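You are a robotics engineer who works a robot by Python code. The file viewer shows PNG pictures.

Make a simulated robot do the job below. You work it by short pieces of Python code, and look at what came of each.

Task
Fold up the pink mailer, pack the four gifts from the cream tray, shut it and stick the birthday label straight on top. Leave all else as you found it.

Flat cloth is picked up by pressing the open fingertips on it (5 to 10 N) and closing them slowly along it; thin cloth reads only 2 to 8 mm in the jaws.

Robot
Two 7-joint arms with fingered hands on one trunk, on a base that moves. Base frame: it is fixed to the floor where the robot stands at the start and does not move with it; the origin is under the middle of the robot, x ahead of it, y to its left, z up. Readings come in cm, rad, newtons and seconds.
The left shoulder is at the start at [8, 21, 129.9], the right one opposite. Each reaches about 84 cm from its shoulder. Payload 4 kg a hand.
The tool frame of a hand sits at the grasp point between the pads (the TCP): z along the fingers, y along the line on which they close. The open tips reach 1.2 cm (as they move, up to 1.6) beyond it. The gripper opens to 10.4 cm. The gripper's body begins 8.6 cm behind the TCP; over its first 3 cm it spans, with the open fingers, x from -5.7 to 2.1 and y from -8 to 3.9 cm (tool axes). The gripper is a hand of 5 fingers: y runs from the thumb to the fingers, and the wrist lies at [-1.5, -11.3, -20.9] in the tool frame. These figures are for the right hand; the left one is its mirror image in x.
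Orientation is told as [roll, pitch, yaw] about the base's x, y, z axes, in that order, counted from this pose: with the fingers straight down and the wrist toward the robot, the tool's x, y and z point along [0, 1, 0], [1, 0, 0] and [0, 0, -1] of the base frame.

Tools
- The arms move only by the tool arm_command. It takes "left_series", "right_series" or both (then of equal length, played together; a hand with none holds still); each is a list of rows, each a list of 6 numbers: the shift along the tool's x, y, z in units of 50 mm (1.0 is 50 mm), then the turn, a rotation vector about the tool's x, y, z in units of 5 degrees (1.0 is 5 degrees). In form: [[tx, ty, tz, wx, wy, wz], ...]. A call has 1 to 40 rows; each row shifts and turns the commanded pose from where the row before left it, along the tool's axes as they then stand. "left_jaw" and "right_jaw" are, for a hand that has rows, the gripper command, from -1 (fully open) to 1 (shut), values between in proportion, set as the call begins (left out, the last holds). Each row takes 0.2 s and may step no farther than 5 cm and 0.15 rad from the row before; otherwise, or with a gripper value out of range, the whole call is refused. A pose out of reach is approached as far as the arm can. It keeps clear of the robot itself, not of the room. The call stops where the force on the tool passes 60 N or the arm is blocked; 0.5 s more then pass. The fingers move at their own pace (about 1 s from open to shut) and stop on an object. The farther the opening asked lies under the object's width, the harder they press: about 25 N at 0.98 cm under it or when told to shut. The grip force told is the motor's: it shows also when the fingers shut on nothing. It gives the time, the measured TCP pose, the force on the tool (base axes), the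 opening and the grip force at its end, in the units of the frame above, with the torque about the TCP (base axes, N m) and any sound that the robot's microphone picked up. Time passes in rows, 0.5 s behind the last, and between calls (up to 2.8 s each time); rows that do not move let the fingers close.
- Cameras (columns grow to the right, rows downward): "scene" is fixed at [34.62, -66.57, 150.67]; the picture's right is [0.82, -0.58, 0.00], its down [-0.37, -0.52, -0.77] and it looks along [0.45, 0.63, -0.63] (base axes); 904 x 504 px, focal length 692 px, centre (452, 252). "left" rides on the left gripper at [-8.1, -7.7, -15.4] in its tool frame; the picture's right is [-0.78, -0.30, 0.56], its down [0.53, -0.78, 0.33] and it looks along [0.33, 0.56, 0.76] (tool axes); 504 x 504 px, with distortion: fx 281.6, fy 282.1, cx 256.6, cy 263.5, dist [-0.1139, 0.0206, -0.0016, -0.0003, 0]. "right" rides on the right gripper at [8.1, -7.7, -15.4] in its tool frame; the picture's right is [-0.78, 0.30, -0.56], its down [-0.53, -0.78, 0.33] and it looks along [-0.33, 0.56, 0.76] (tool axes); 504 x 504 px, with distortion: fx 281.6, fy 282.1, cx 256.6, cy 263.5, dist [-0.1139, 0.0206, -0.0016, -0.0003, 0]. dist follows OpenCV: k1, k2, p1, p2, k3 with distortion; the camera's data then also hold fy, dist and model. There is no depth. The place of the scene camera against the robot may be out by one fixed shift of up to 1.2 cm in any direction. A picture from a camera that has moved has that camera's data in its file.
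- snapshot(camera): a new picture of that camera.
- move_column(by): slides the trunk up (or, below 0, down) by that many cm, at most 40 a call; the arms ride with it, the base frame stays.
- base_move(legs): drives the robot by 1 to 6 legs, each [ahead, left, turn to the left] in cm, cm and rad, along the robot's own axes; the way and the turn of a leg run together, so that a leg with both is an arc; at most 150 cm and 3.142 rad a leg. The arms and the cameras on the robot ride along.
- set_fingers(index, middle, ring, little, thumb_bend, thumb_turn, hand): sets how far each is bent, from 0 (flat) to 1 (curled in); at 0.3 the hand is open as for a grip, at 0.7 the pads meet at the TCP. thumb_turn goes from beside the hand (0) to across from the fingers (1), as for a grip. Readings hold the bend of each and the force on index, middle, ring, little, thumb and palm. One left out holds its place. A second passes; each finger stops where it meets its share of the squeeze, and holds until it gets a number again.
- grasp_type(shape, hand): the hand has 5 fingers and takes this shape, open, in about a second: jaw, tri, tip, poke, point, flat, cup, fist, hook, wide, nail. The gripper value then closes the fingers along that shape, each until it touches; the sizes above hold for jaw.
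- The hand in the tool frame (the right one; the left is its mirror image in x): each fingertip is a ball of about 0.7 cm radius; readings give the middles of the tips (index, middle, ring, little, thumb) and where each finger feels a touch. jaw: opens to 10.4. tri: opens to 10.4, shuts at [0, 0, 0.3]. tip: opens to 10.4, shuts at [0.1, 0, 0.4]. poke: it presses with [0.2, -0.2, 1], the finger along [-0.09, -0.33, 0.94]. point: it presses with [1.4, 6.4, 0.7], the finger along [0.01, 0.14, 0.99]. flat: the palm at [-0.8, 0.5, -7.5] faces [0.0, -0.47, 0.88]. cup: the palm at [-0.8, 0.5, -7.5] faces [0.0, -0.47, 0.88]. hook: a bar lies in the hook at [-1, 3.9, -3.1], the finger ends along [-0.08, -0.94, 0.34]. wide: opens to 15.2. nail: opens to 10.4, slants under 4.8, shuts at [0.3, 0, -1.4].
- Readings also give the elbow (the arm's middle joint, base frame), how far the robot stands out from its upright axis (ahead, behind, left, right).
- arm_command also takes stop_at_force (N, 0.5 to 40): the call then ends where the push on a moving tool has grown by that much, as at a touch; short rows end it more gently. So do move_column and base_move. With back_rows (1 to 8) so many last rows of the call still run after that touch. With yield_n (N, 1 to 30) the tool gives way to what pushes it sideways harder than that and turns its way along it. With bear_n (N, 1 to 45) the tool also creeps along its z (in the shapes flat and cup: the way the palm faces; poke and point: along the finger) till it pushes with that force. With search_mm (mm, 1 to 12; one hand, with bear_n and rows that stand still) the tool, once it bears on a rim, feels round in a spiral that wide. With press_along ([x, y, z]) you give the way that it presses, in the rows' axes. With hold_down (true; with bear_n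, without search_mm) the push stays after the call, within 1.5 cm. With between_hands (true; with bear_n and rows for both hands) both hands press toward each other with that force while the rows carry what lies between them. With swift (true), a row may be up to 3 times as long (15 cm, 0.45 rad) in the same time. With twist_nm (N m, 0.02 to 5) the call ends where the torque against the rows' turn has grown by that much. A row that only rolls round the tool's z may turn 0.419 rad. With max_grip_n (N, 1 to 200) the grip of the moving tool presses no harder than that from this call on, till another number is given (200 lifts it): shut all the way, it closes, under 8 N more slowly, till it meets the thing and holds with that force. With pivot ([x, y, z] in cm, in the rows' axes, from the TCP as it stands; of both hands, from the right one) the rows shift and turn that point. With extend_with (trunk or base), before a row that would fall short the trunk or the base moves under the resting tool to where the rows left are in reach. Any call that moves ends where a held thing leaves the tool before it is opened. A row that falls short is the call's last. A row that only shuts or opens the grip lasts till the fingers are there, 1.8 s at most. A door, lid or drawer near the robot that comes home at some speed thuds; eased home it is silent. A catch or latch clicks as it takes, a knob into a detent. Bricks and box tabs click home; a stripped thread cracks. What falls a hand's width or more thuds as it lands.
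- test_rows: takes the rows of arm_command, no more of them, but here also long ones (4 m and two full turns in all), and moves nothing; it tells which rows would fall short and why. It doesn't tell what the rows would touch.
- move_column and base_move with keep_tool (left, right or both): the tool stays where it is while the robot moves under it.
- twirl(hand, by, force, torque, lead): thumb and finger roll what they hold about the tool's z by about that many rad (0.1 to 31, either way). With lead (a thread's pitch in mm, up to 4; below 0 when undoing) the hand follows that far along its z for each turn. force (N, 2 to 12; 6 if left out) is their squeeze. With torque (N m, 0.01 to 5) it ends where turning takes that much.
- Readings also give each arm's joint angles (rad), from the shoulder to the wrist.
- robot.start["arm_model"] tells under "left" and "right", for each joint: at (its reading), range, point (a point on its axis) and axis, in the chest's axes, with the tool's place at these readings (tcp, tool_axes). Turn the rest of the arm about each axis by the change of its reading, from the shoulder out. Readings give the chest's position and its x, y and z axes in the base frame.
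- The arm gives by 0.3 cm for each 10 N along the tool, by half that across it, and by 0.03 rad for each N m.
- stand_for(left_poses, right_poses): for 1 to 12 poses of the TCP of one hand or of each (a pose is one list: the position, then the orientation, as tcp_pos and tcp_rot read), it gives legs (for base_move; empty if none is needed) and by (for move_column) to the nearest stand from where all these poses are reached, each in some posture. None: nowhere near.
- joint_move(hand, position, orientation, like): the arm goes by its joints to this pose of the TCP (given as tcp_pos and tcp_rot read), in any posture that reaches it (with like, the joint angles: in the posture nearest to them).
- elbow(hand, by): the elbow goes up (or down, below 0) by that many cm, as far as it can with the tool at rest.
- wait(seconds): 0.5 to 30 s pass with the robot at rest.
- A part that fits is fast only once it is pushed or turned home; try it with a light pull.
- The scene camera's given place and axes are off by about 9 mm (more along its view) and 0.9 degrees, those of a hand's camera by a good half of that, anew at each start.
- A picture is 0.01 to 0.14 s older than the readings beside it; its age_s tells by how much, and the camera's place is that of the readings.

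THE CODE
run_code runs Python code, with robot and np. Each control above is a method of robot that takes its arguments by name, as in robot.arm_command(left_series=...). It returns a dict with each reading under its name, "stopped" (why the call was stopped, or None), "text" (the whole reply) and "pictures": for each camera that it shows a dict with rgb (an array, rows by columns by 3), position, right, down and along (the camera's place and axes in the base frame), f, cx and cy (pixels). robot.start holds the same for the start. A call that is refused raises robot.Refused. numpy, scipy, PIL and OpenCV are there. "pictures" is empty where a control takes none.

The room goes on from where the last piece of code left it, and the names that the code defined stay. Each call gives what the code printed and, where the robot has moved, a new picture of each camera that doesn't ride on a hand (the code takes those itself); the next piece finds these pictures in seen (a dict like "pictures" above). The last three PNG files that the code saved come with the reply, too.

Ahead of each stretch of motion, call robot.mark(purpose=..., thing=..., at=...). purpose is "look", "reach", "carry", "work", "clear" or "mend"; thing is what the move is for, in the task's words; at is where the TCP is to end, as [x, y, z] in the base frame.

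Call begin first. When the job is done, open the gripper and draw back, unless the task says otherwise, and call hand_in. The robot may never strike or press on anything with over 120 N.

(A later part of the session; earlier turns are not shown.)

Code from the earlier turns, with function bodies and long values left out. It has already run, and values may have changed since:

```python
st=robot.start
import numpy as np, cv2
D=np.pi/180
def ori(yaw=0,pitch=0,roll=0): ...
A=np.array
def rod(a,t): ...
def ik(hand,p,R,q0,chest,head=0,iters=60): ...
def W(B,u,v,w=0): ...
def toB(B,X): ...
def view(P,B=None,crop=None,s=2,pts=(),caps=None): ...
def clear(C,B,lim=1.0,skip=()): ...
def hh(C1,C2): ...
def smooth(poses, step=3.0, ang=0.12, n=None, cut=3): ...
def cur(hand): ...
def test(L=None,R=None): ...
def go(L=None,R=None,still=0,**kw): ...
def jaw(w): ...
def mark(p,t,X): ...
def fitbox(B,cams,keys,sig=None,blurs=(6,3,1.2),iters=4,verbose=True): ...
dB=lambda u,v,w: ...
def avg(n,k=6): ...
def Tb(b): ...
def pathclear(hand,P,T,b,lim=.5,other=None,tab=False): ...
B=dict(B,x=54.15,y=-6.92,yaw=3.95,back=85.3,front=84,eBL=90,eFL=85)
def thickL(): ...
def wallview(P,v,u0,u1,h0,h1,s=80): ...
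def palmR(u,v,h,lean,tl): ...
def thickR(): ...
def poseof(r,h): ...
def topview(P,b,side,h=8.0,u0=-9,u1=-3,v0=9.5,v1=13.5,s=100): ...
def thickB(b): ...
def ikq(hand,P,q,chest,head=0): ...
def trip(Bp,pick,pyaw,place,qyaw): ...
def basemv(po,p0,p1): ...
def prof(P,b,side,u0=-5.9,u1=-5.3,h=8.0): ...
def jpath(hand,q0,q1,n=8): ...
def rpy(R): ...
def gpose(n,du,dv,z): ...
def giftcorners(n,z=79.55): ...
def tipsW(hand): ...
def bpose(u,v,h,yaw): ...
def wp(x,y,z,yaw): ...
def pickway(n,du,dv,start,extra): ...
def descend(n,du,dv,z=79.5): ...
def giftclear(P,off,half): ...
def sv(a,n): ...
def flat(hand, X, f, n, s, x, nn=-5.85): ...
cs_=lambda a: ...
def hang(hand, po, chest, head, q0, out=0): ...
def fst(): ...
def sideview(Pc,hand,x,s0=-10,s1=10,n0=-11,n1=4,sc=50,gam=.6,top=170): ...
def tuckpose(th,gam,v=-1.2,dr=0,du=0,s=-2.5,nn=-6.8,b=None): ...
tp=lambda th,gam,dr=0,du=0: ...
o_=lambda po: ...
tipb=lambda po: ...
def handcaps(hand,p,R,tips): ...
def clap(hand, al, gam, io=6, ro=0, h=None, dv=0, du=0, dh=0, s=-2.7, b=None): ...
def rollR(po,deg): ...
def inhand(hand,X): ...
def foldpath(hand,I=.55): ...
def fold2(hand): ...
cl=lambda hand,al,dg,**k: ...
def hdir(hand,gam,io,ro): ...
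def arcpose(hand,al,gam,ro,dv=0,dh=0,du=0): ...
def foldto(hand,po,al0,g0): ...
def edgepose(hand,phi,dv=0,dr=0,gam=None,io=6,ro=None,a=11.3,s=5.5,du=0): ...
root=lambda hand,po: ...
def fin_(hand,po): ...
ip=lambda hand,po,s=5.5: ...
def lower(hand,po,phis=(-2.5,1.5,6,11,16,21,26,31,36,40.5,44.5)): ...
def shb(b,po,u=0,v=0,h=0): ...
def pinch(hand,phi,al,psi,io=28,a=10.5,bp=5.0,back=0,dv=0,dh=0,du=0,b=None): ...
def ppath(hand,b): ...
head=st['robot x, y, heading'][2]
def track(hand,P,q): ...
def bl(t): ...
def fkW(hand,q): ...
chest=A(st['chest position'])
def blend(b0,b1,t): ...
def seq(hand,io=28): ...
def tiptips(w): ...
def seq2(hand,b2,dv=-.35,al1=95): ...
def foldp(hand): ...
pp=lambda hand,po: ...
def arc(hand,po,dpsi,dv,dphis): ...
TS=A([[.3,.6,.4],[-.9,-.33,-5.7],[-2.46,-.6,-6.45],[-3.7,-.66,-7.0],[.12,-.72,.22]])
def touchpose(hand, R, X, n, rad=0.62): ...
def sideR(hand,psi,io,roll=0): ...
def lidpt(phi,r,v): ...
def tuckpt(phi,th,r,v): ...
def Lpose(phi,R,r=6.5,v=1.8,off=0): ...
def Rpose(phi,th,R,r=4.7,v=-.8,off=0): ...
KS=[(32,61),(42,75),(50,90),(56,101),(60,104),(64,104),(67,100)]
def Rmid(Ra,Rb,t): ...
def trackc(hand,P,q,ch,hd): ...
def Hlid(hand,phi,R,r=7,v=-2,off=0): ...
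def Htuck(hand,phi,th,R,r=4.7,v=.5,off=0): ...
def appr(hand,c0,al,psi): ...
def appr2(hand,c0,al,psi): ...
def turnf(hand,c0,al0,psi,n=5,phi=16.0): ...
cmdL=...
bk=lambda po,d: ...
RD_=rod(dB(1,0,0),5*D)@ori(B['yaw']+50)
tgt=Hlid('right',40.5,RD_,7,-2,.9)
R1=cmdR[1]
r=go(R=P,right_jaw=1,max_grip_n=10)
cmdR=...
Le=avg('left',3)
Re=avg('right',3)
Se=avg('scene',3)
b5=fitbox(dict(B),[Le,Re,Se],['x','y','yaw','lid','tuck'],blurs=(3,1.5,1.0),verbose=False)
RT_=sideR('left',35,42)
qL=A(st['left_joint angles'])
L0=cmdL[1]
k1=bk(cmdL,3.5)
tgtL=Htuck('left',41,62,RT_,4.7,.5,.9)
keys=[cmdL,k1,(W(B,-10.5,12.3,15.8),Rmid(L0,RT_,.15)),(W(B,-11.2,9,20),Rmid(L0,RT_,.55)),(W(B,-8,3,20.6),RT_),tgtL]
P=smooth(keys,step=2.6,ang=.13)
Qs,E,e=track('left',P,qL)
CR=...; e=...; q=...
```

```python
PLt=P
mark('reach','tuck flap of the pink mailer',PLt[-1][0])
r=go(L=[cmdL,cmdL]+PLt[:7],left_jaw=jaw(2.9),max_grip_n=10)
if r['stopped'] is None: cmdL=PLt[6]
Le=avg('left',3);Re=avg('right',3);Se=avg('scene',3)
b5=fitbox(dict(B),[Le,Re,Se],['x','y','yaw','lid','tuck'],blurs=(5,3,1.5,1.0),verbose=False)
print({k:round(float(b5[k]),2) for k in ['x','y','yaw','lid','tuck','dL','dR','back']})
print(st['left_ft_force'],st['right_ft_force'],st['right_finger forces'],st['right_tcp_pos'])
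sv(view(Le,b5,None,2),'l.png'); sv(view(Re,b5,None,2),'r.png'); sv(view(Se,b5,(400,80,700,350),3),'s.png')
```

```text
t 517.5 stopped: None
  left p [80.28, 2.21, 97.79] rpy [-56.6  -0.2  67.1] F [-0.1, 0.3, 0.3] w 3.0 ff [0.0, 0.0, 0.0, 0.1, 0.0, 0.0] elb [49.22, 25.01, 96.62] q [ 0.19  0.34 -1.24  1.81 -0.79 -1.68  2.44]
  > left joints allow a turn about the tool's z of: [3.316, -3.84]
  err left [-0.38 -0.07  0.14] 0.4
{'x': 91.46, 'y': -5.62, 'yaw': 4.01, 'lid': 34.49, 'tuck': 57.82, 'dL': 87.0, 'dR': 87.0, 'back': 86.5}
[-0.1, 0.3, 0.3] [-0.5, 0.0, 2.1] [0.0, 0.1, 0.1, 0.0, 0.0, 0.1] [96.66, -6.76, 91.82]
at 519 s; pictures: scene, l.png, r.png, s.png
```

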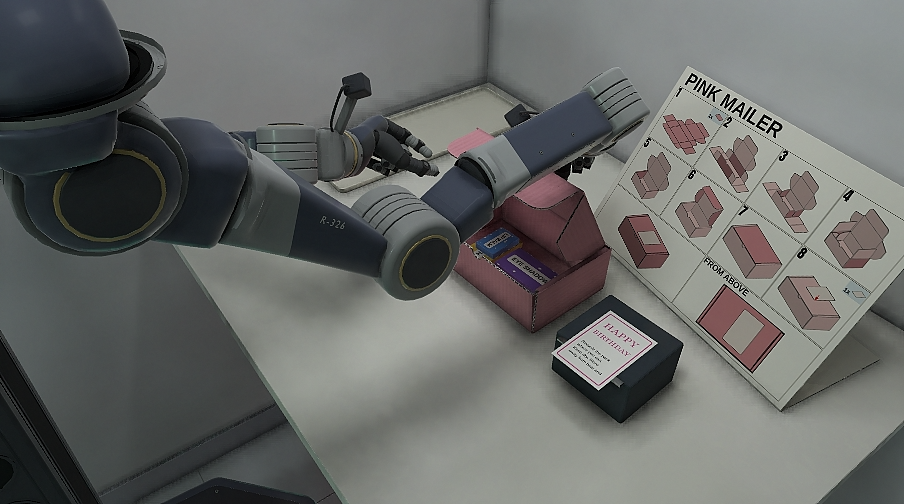

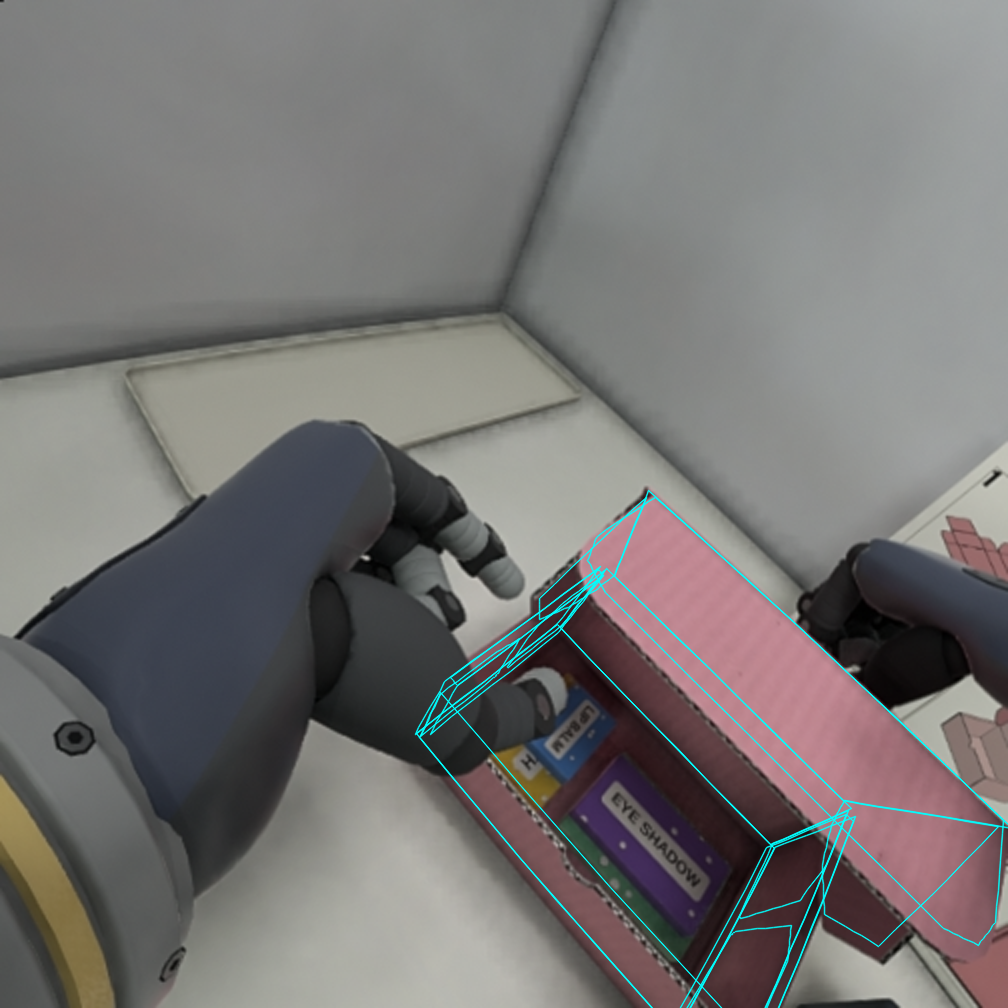

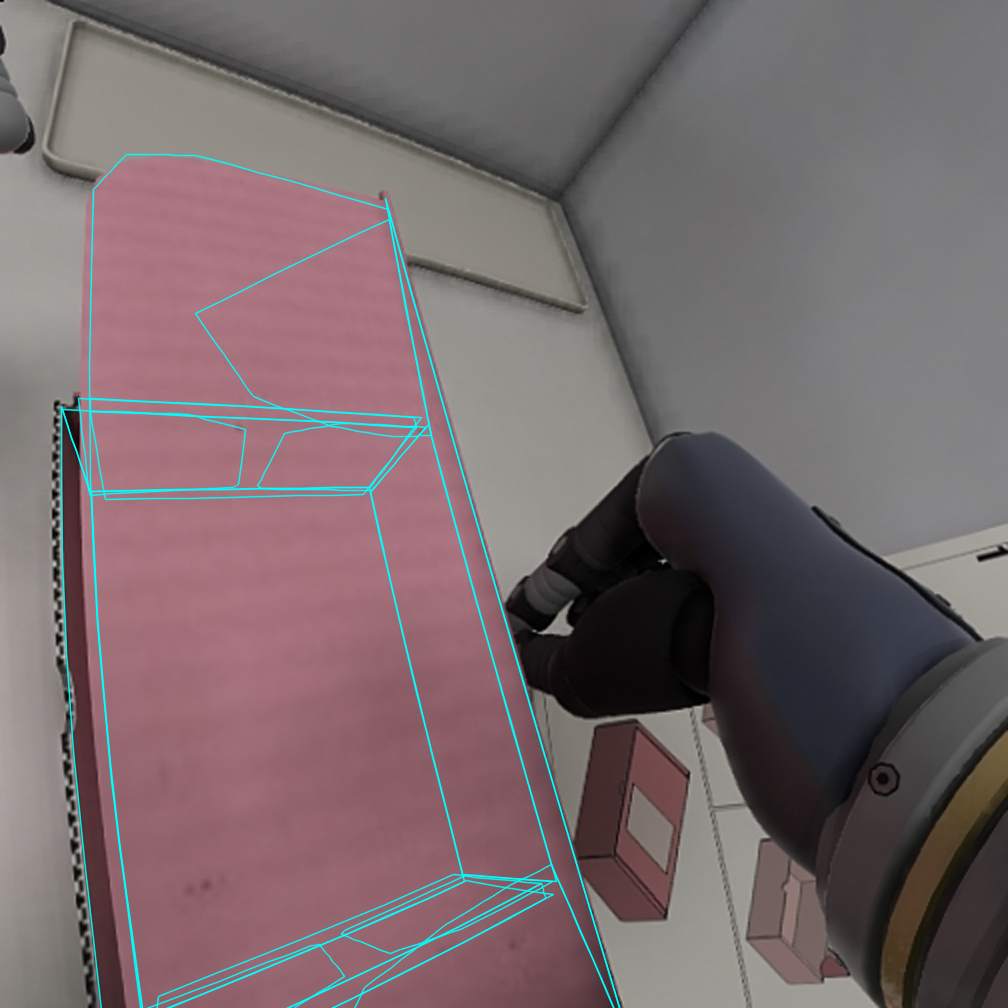

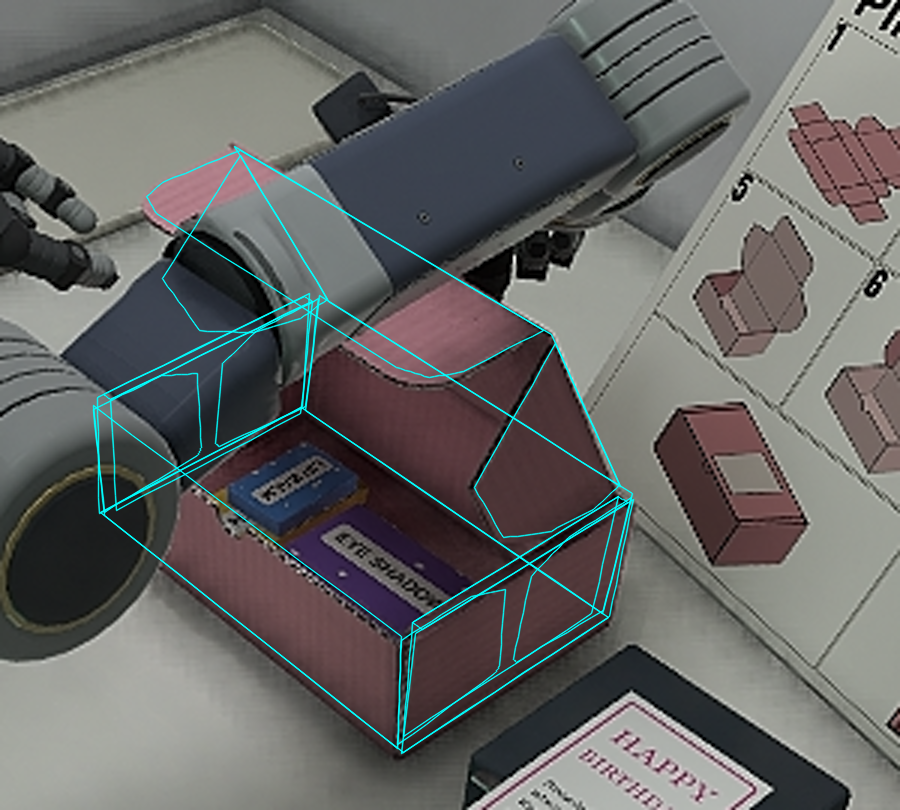

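```python
Le=avg('left',4);Re=avg('right',4);Se=avg('scene',4)
best=None
for x0,l0 in ((91.46,34.5),(91.0,33),(90.7,31)):
    b=fitbox(dict(B,x=x0,y=-5.6,yaw=4,lid=l0,tuck=60,dL=84,dR=84),[Le,Re,Se],['x','y','yaw','lid','tuck','dL','dR'],blurs=(3,1.5,1.0),verbose=False)
    print({k:round(float(b[k]),2) for k in ['x','y','yaw','lid','tuck','dL','dR','back']})
b5=b
sv(view(Le,b5,(180,220,504,504),3),'l.png'); sv(view(Re,b5,None,2),'r.png'); sv(view(Se,b5,(400,80,700,350),3),'s.png')
```

```text
{'x': 91.45, 'y': -5.64, 'yaw': 3.95, 'lid': 34.42, 'tuck': 58.48, 'dL': 83.58, 'dR': 83.56, 'back': 86.5}
{'x': 91.44, 'y': -5.64, 'yaw': 4.07, 'lid': 34.38, 'tuck': 58.51, 'dL': 83.55, 'dR': 83.69, 'back': 86.5}
{'x': 91.29, 'y': -5.66, 'yaw': 4.26, 'lid': 33.84, 'tuck': 59.93, 'dL': 83.92, 'dR': 84.29, 'back': 86.5}
at 522 s; pictures: l.png, r.png, s.png
```

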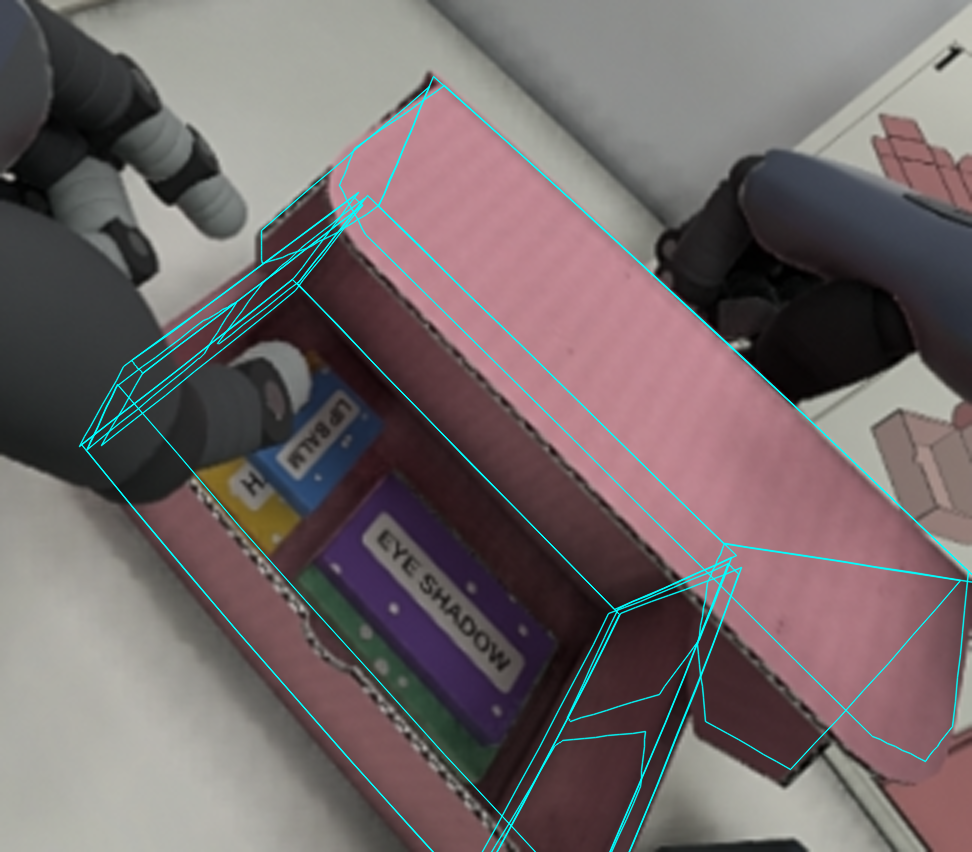

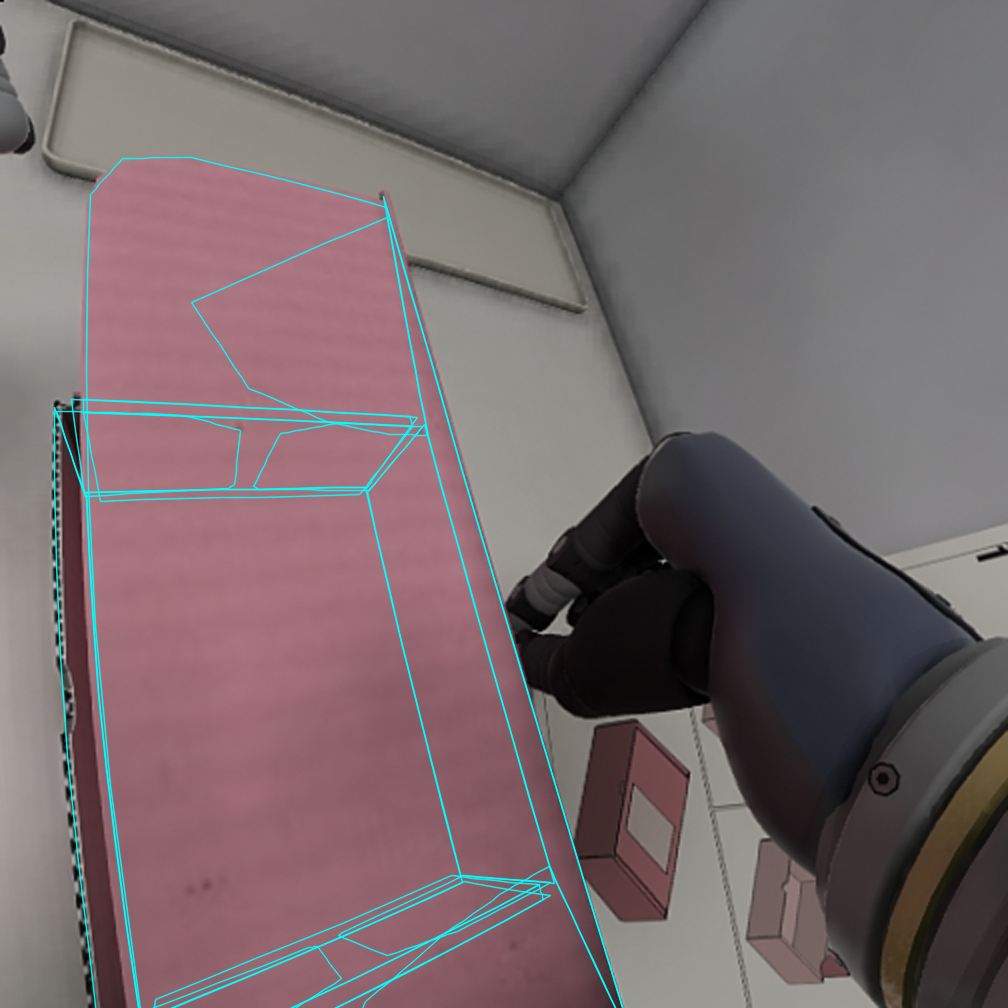

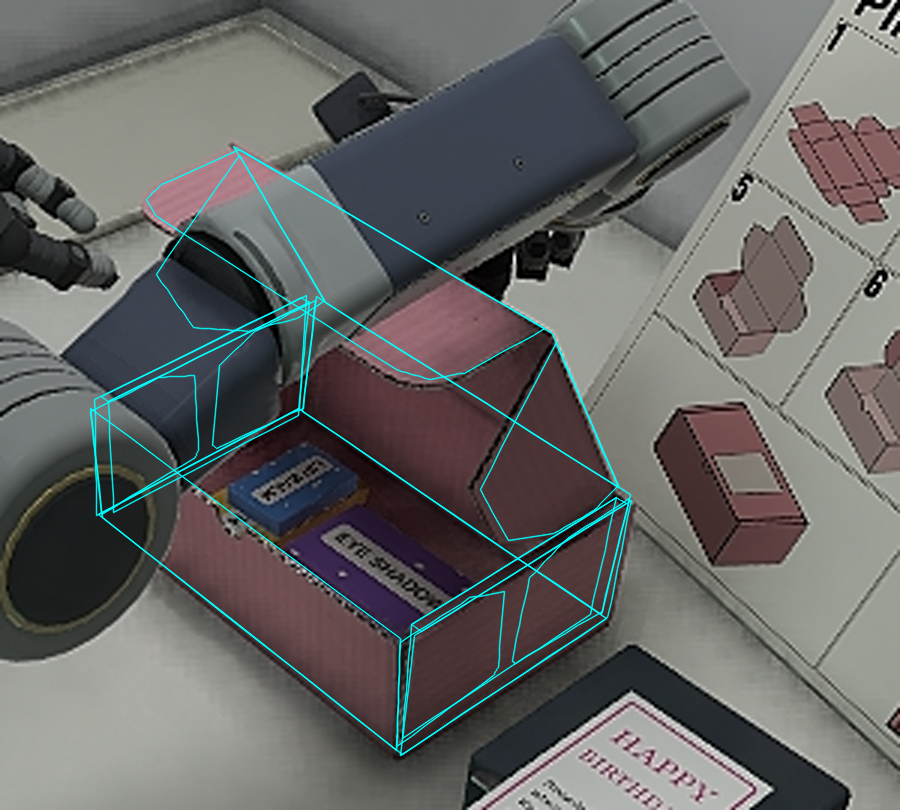

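```python
B.update(x=91.3,y=-5.65,yaw=4.1,lid=34.1,tuck=59,dL=84,dR=84)
def lidcoord(po,hand='right'):
    m=A([1 if hand=='right' else -1,1,1]); out=[]
    for i in (0,4):
        X=toB(B,po[0]+po[1]@(TS[i]*m)); d=A([X[0]-7.87,X[2]-7.74]); rr=np.linalg.norm(d)
        ph=np.degrees(np.arctan2(-d[0],d[1])+np.arcsin(.77/rr)); out.append((round(ph,1),round(np.sqrt(rr**2-.77**2),2),round(X[1],2)))
    return out
print(lidcoord(cur('right')),lidcoord(cmdR))
RT_=sideR('left',35,42)
L0=cmdL[1]
tgtL=Htuck('left',30.6,59,RT_,4.7,.5,.4)
print(np.round(toB(B,cmdL[0]),1),np.round(toB(B,tgtL[0]),1))
keys=[cmdL,(W(B,-9,6.5,22.6),Rmid(L0,RT_,.5)),(W(B,-5.8,2,22.8),RT_),tgtL]
P=smooth(keys,step=2.4,ang=.13)
print(len(P)); print([np.round(toB(B,p[0]),1) for p in P])
CR=handcaps('right',*cmdR,TS)
print(pathclear('left',P[:4],tiptips(2.9),B,1.5))
print(pathclear('left',P,TS,B,1.5,other=CR))
Qs,E,e=track('left',P,A(st['left_joint angles'])); print(np.round(Qs[::2],2),np.round(E[::4],1),e)
q=Qs[-1]
for ph,th in [(36,66)]+KS[1:]:
    po=Htuck('left',ph,th,RT_); q,e,el,wr=ik('left',*po,q,chest,head)
    b=dict(B,lid=ph+3.5,tuck=th); CR=handcaps('right',*Hlid('right',ph,RD_),TS); CL=handcaps('left',*po,TS)
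    print(ph,th,np.round(toB(B,po[0]),1),np.round(q,2),round(e,3),[(k,c,round(d,2)) for k,c,d in clear(CL,b,1.0)],hh(CL,CR),[(k,c,round(d,2)) for k,c,d in clear(CR,b,1.0)])
print([(k,c,round(d,2)) for k,c,d in clear(handcaps('right',*cur('right'),TS),B,1.5)])
t=test(L=P)
```

```text
[(np.float64(31.1), np.float64(6.06), np.float64(-0.8)), (np.float64(35.8), np.float64(6.44), np.float64(-1.96))] [(np.float64(29.8), np.float64(5.99), np.float64(-0.61)), (np.float64(34.7), np.float64(6.35), np.float64(-1.78))]
[-10.    8.7  19.5] [-3.9  1.2 21.4]
8
[array([-10. ,   8.7,  19.5]), array([-9.8,  8.1, 20.3]), array([-9.1,  6.9, 21.8]), array([-8.2,  5.3, 22.6]), array([-7. ,  3.7, 22.7]), array([-5.6,  2.2, 22.5]), array([-4.5,  1.5, 21.8]), array([-3.9,  1.2, 21.4])]
{'tuck': (1.18, 'idx3', 2)}
{'other': (3.8, 'thumb1', 'cam', 7), 'tuck': (0.16, 'ring1', 7)}
[[ 0.1   0.39 -1.21  1.75 -0.74 -1.67  2.47]
 [ 0.01  0.52 -1.14  1.75 -0.59 -1.74  2.38]
 [-0.08  0.68 -1.07  1.64 -0.43 -1.75  2.35]
 [-0.13  0.76 -1.06  1.5  -0.33 -1.68  2.38]] [[ 49.9  25.4  97.2]
 [ 57.4  22.7 101.2]] 0.0141203536608137
36 66 [-6.1  0.3 19.2] [-0.18  0.7  -1.05  1.46 -0.4  -1.66  2.42] 0.002 [('tuck', 'idx3', -0.02)] (6.0, 'thumb1', 'cam') [('lid', 'thumb2', -0.12)]
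42 75 [-7.1  0.3 17. ] [-0.19  0.64 -1.06  1.45 -0.45 -1.63  2.45] 0.001 [('tuck', 'idx3', -0.02)] (6.4, 'cam', 'cam') [('lid', 'thumb3', -0.09)]
50 90 [-7.5  0.3 13.9] [-0.19  0.58 -1.06  1.4  -0.5  -1.57  2.5 ] 0.002 [('tuck', 'idx3', -0.02)] (5.4, 'cam', 'cam') [('lid', 'thumb3', -0.09)]
56 101 [-7.4  0.3 11.8] [-0.21  0.55 -1.04  1.34 -0.53 -1.51  2.53] 0.001 [('tuck', 'idx2', -0.15)] (4.7, 'cam', 'cam') [('lid', 'thumb3', -0.09)]
60 104 [-7.4  0.3 10.7] [-0.22  0.53 -1.03  1.31 -0.55 -1.49  2.55] 0.001 [('tuck', 'idx2', -0.27)] (4.4, 'cam', 'cam') [('lid', 'thumb3', -0.09)]
64 104 [-7.6  0.3  9.7] [-0.23  0.52 -1.02  1.29 -0.57 -1.46  2.57] 0.001 [('tuck', 'idx2', -0.33)] (4.4, 'cam', 'cam') [('lid', 'thumb3', -0.09)]
67 100 [-7.9  0.3  9. ] [-0.24  0.5  -1.01  1.28 -0.58 -1.46  2.58] 0.015 [('front', 'thumb3', 0.37), ('tuck', 'idx2', -0.31)] (4.6, 'cam', 'cam') [('lid', 'thumb3', -0.09)]
[('lid', 'thumb2', -0.86), ('tuck', 'thumb1', 1.42)]
TEST: every row is in reach
left fingertips at the last pose, as now bent (base frame): [[88.5, -2.9, 99.2], [83.5, -2.9, 102.0], [81.8, -2.3, 101.4], [80.7, -1.8, 101.0], [86.2, -6.7, 99.3]]
at 525 s; pictures: scene
```

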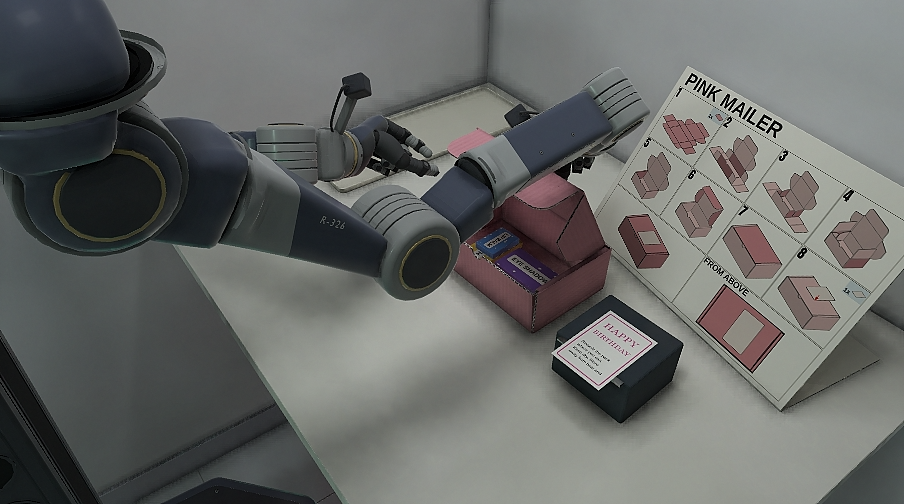

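```python
print(st['right_fingertips'])
HR=lambda ph,r=6.35,al=4.1: Hlid('right',ph+al,RD_,r,-1.8)
print(np.round(HR(30.6)[0]-cmdR[0],2))
K1=[(31.2,66),(32.5,73),(35,79),(38.5,84),(42,88),(45,91),(46.5,92.5)]
PL=P[:-1]+[Htuck('left',30.6,59,RT_,4.7,.5,.1)]+[Htuck('left',ph,th,RT_,4.7,.5,-.25) for ph,th in K1]
PR=[cmdR]*len(P)+[HR(ph) for ph,th in K1]
print(len(PL),len(PR),[np.round(toB(B,p[0]),1) for p in PL[6:]])
mark('work','tuck flap and lid of the pink mailer',PL[-1][0])
r=go(L=PL,R=PR,left_jaw=1,max_grip_n=10)
if r['stopped'] is None: cmdL=PL[-1]; cmdR=PR[-1]
Le=avg('left',3);Re=avg('right',3);Se=avg('scene',3)
b5=fitbox(dict(B,lid=49,tuck=90,dL=87,dR=87),[Le,Re,Se],['x','y','yaw','lid','tuck'],blurs=(5,3,1.5,1.0),verbose=False)
print({k:round(float(b5[k]),2) for k in ['x','y','yaw','lid','tuck','dL','dR','back']})
sv(view(Le,b5,None,2),'l.png'); sv(view(Re,b5,None,2),'r.png'); sv(view(Se,b5,(400,80,700,350),3),'s.png')
```

```text
[[0.17, 0.16, 0.35], [-0.91, -0.34, -4.74], [-2.47, -0.69, -5.52], [-3.58, -0.82, -6.24], [-0.41, -0.69, 0.33]]
[ 0.   -0.02 -0.  ]
15 15 [array([-4.5,  1.5, 21.8]), array([-3.9,  1.2, 21.1]), array([-5.1,  0.3, 20. ]), array([-5.3,  0.3, 19.2]), array([-5.6,  0.3, 18.1]), array([-6.1,  0.3, 17. ]), array([-6.5,  0.3, 15.9]), array([-6.7,  0.3, 14.9]), array([-6.8,  0.3, 14.5])]
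t 528.0 stopped: None
  left p [84.31, -6.0, 92.74] rpy [-48.1   0.1  59. ] F [-1.3, -1.7, 1.0] w 0.0 ff [0.0, 0.0, 0.0, 0.1, 0.1, 0.0] elb [55.76, 21.24, 99.45] q [-0.11  0.57 -1.08  1.46 -0.51 -1.59  2.48]
  right p [95.33, -6.97, 90.92] rpy [ 3.  -3.7 55.7] F [2.4, -0.3, 2.4] w 0.0 ff [0.1, 0.0, 0.0, 0.0, 5.9, 0.1] elb [60.4, -19.92, 105.26] q [-0.06  0.91 -0.04  0.79  0.64 -1.32 -0.96]
  > right_touch: [-, -, -, -, [-0.26, -0.5, 0.8]]
  > left joints allow a turn about the tool's z of: [3.491, -3.665]
  > right joints allow a turn about the tool's z of: [0.873, -0.524]
  err left [-0.18 -0.16  0.1 ] 0.2
  err right [-0.05 -0.28  0.14] 0.4
{'x': 91.02, 'y': -5.59, 'yaw': 4.34, 'lid': 52.03, 'tuck': 94.58, 'dL': 87.0, 'dR': 87.0, 'back': 86.5}
at 529 s; pictures: scene, l.png, r.png, s.png
```

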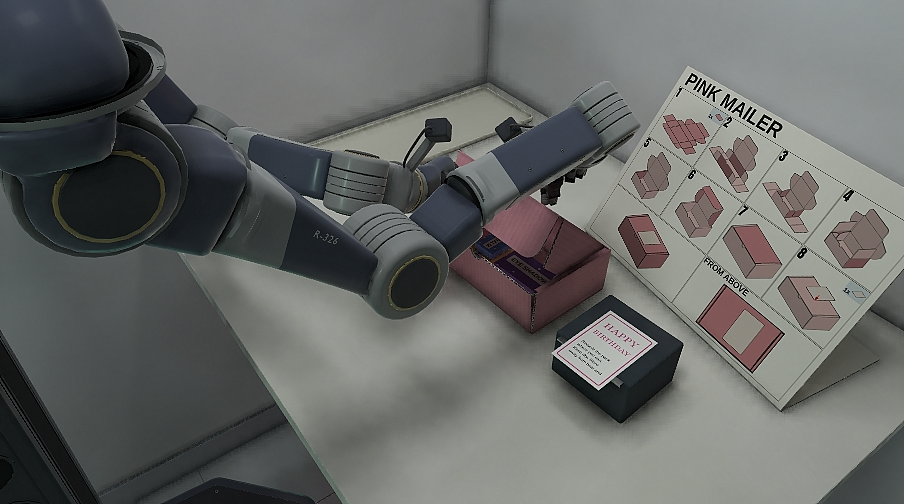

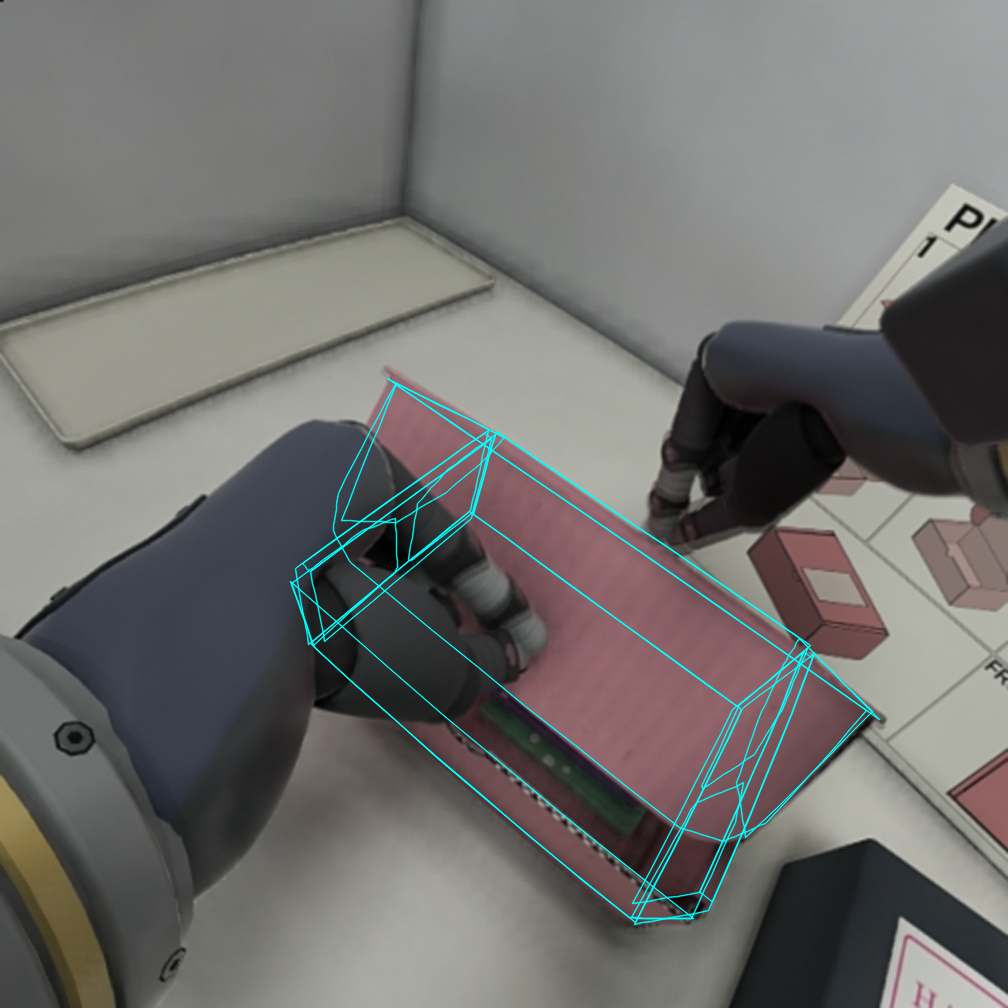

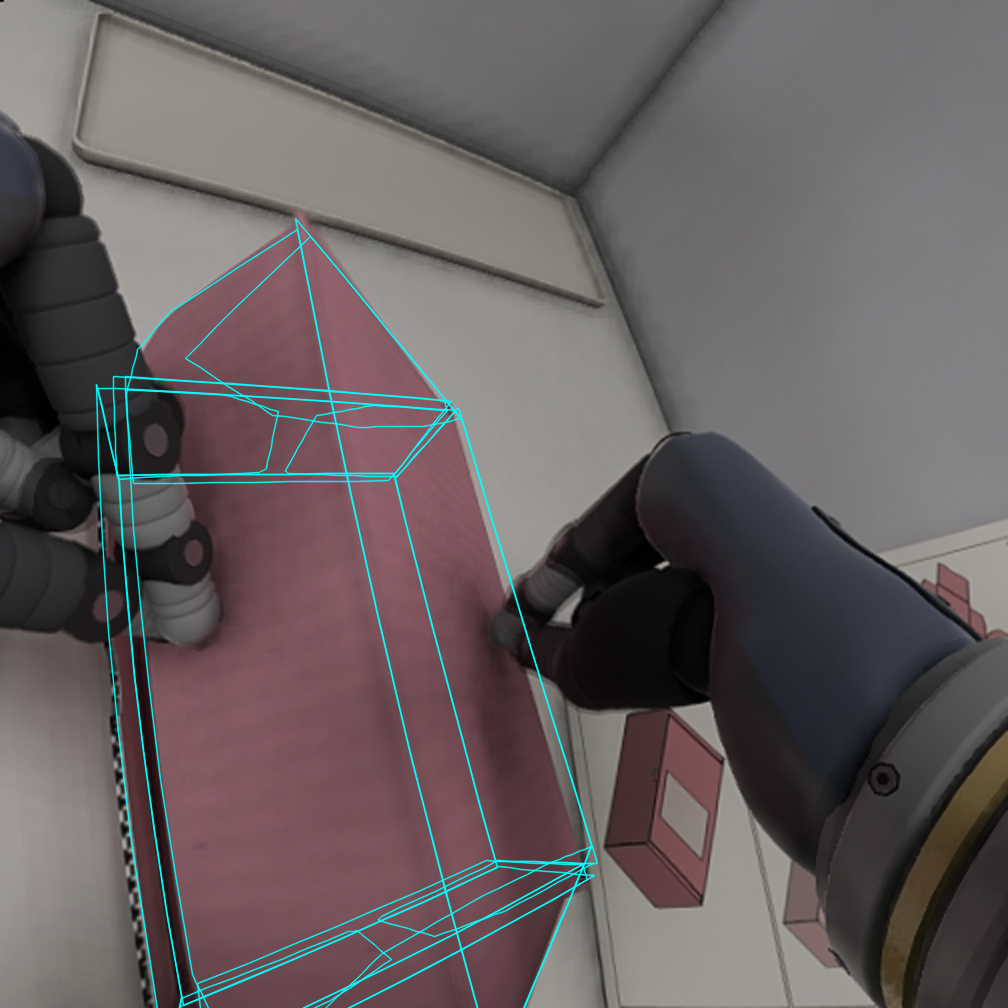

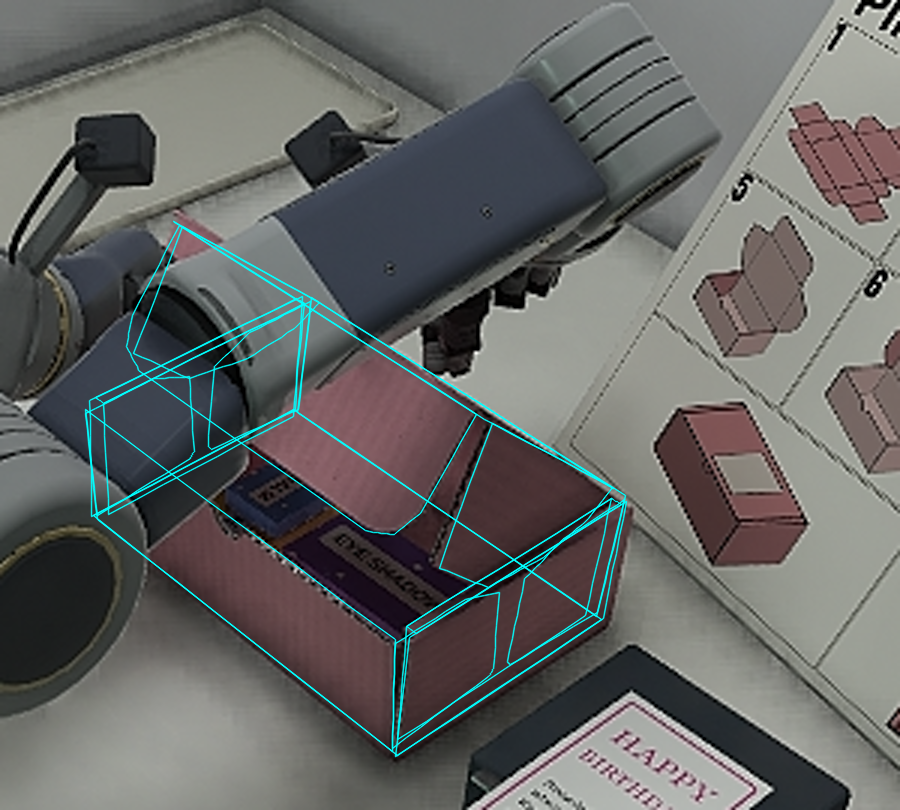

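```python
K2=[(48,94.3,4.7),(51,97,4.7),(54,99,4.7),(57,100,4.7),(60,100,4.6),(63,99.5,4.4),(65.5,98,4.0),(67.5,96,3.6),(68.5,95,3.4)]
PL=[cmdL]+[Htuck('left',ph,th,RT_,rr,.5,-.25) for ph,th,rr in K2]
PR=[cmdR]+[HR(ph) for ph,th,rr in K2]
bb=dict(B,x=91.02,lid=73,tuck=96)
print([np.round(toB(B,p[0]),1) for p in PL]); print([(k,c,round(d,2)) for k,c,d in clear(handcaps('left',*PL[-1],TS),bb,1.2)],hh(handcaps('left',*PL[-1],TS),handcaps('right',*PR[-1],TS)))
mark('work','tuck flap and lid of the pink mailer',PL[-1][0])
r=go(L=PL,R=PR,max_grip_n=10,stop_at_force=14)
if r['stopped'] is None: cmdL=PL[-1]; cmdR=PR[-1]
Le=avg('left',3);Re=avg('right',3);Se=avg('scene',3)
b5=fitbox(dict(B,x=91.0,lid=72,tuck=97,dL=87,dR=87),[Le,Re,Se],['x','y','yaw','lid','tuck'],blurs=(5,3,1.5,1.0),verbose=False)
print({k:round(float(b5[k]),2) for k in ['x','y','yaw','lid','tuck','dL','dR','back']})
sv(view(Le,b5,None,2),'l.png'); sv(view(Re,b5,None,2),'r.png'); sv(view(Se,None,(400,80,700,350),3),'s.png')
```

```text
[array([-6.8,  0.3, 14.5]), array([-6.9,  0.3, 14. ]), array([-7. ,  0.3, 13.1]), array([-7.1,  0.3, 12.3]), array([-7.3,  0.3, 11.5]), array([-7.4,  0.3, 10.8]), array([-7.5,  0.3, 10.3]), array([-7.6,  0.3, 10.1]), array([-7.7,  0.3, 10. ]), array([-7.7,  0.3, 10. ])]
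[('lid', 'idx1', 0.44), ('tuck', 'idx2', -0.72)] (4.5, 'cam', 'cam')
t 531.6 stopped: None
  left p [83.4, -5.97, 87.98] rpy [-48.    0.1  59. ] F [-3.2, 0.4, -1.1] w 0.0 ff [0.0, 0.0, 0.0, 0.0, 0.0, 0.0] elb [54.44, 21.53, 98.58] q [-0.1   0.5  -1.12  1.37 -0.56 -1.51  2.58]
  right p [94.13, -6.99, 89.31] rpy [ 2.9 -4.1 55.6] F [5.2, -0.6, 7.5] w 0.0 ff [15.0, 0.0, 0.0, 0.0, 0.0, 0.0] elb [59.35, -19.79, 103.61] q [-0.06  0.85 -0.04  0.85  0.64 -1.3  -0.97]
  > right_touch: [[0.68, -0.16, 0.3], -, -, -, -]
  > left joints allow a turn about the tool's z of: [3.665, -3.665]
  > right joints allow a turn about the tool's z of: [1.047, -0.524]
  err left [-0.15 -0.06 -0.12] 0.1
  err right [ 0.16 -0.2   0.53] 0.6
{'x': 90.76, 'y': -5.69, 'yaw': 3.89, 'lid': 68.58, 'tuck': 94.8, 'dL': 87.0, 'dR': 87.0, 'back': 86.5}
at 532 s; pictures: scene, l.png, r.png, s.png
```

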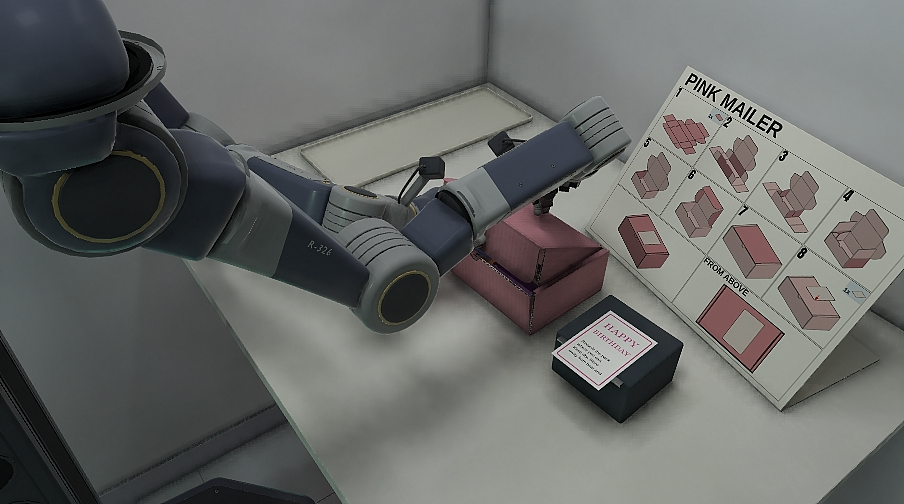

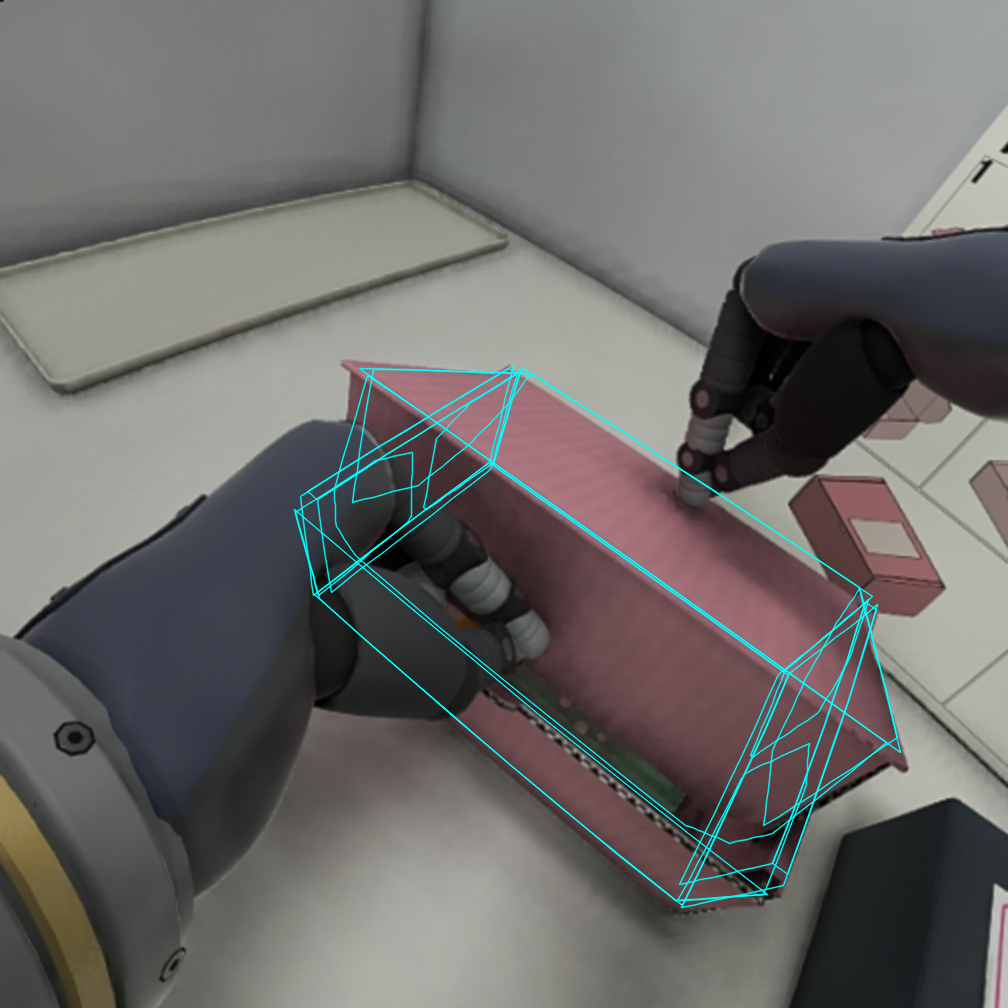

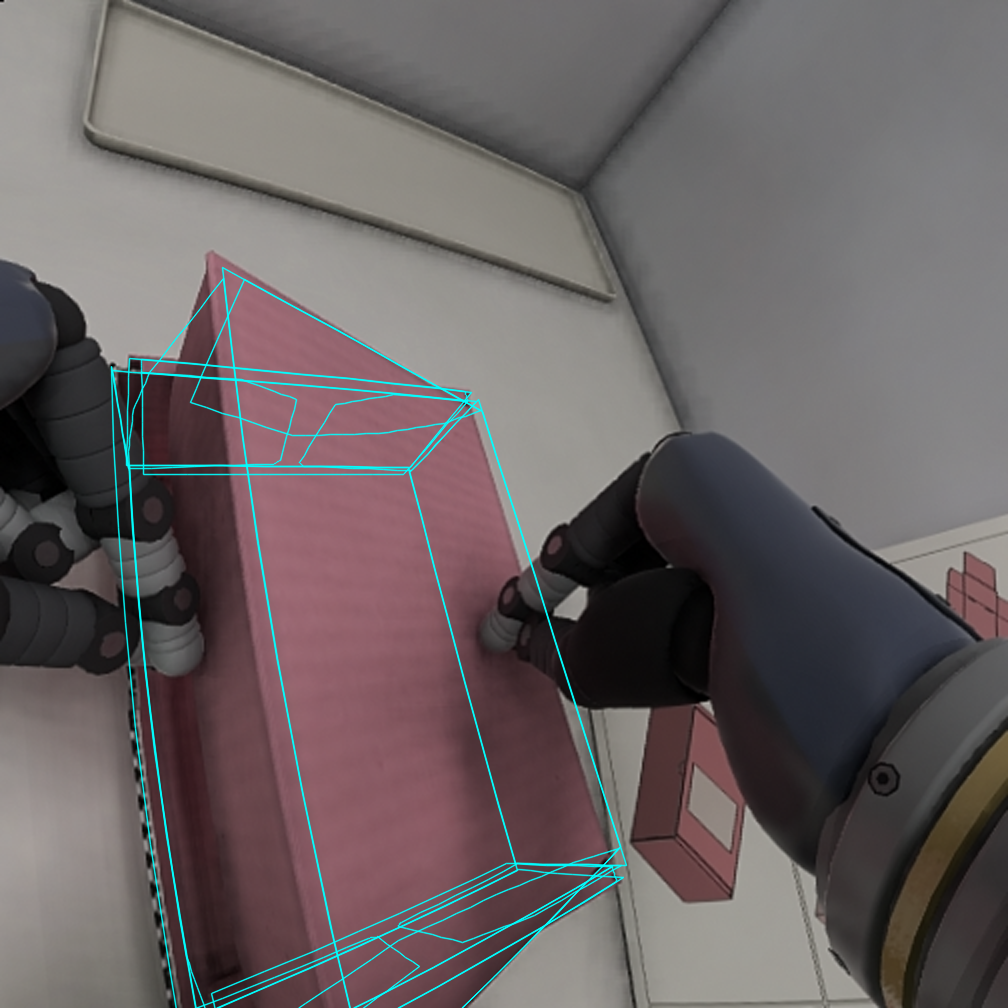

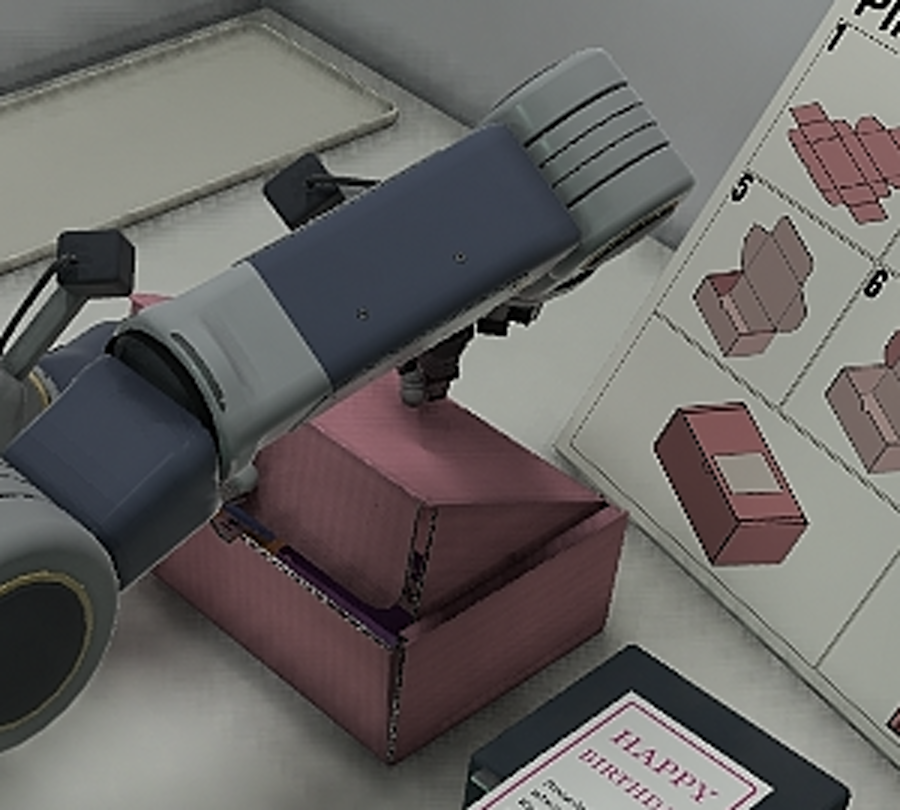

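```python
for l0,t0 in ((67,108),(66,112),(68,105)):
    b=fitbox(dict(B,x=90.7,y=-5.7,yaw=3.9,lid=l0,tuck=t0,dL=87,dR=87),[Le,Re,Se],['x','y','yaw','lid','tuck'],blurs=(2,1.2),verbose=False)
    print({k:round(float(b[k]),2) for k in ['x','y','yaw','lid','tuck','dL','dR','back']})
b5=b
print(st['right_fingertips'],st['left_fingertips'])
print([np.round(toB(b5,x),2) for x in tipsW('right')][0], [np.round(toB(b5,x),2) for x in tipsW('left')][0],[np.round(toB(b5,x),2) for x in tipsW('left')][4])
sv(view(Le,b5,(130,160,480,480),3),'l.png'); sv(view(Re,b5,(30,110,350,504),2.5) if False else view(Re,b5,None,2),'r.png'); sv(view(Se,b5,(470,200,630,345),6),'s.png')
```

```text
{'x': 90.7, 'y': -5.68, 'yaw': 3.77, 'lid': 68.47, 'tuck': 98.64, 'dL': 87.0, 'dR': 87.0, 'back': 86.5}
{'x': 90.69, 'y': -5.68, 'yaw': 4.06, 'lid': 68.44, 'tuck': 100.4, 'dL': 87.0, 'dR': 87.0, 'back': 86.5}
{'x': 90.71, 'y': -5.7, 'yaw': 3.72, 'lid': 68.52, 'tuck': 97.45, 'dL': 87.0, 'dR': 87.0, 'back': 86.5}
[[0.59, -0.52, 0.15], [-0.87, -0.14, -5.74], [-2.52, -0.38, -6.5], [-3.65, -0.5, -7.1], [-0.57, 0.28, -0.02]] [[-0.29, -0.46, 0.09], [0.89, -0.2, -5.87], [2.52, -0.55, -6.48], [3.7, -0.49, -7.05], [0.71, -0.09, 0.14]]
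[ 2.54 -1.54 11.  ] [-7.36 -0.33  9.99] [-7.67  0.34  9.21]
at 532 s; pictures: l.png, r.png, s.png
```

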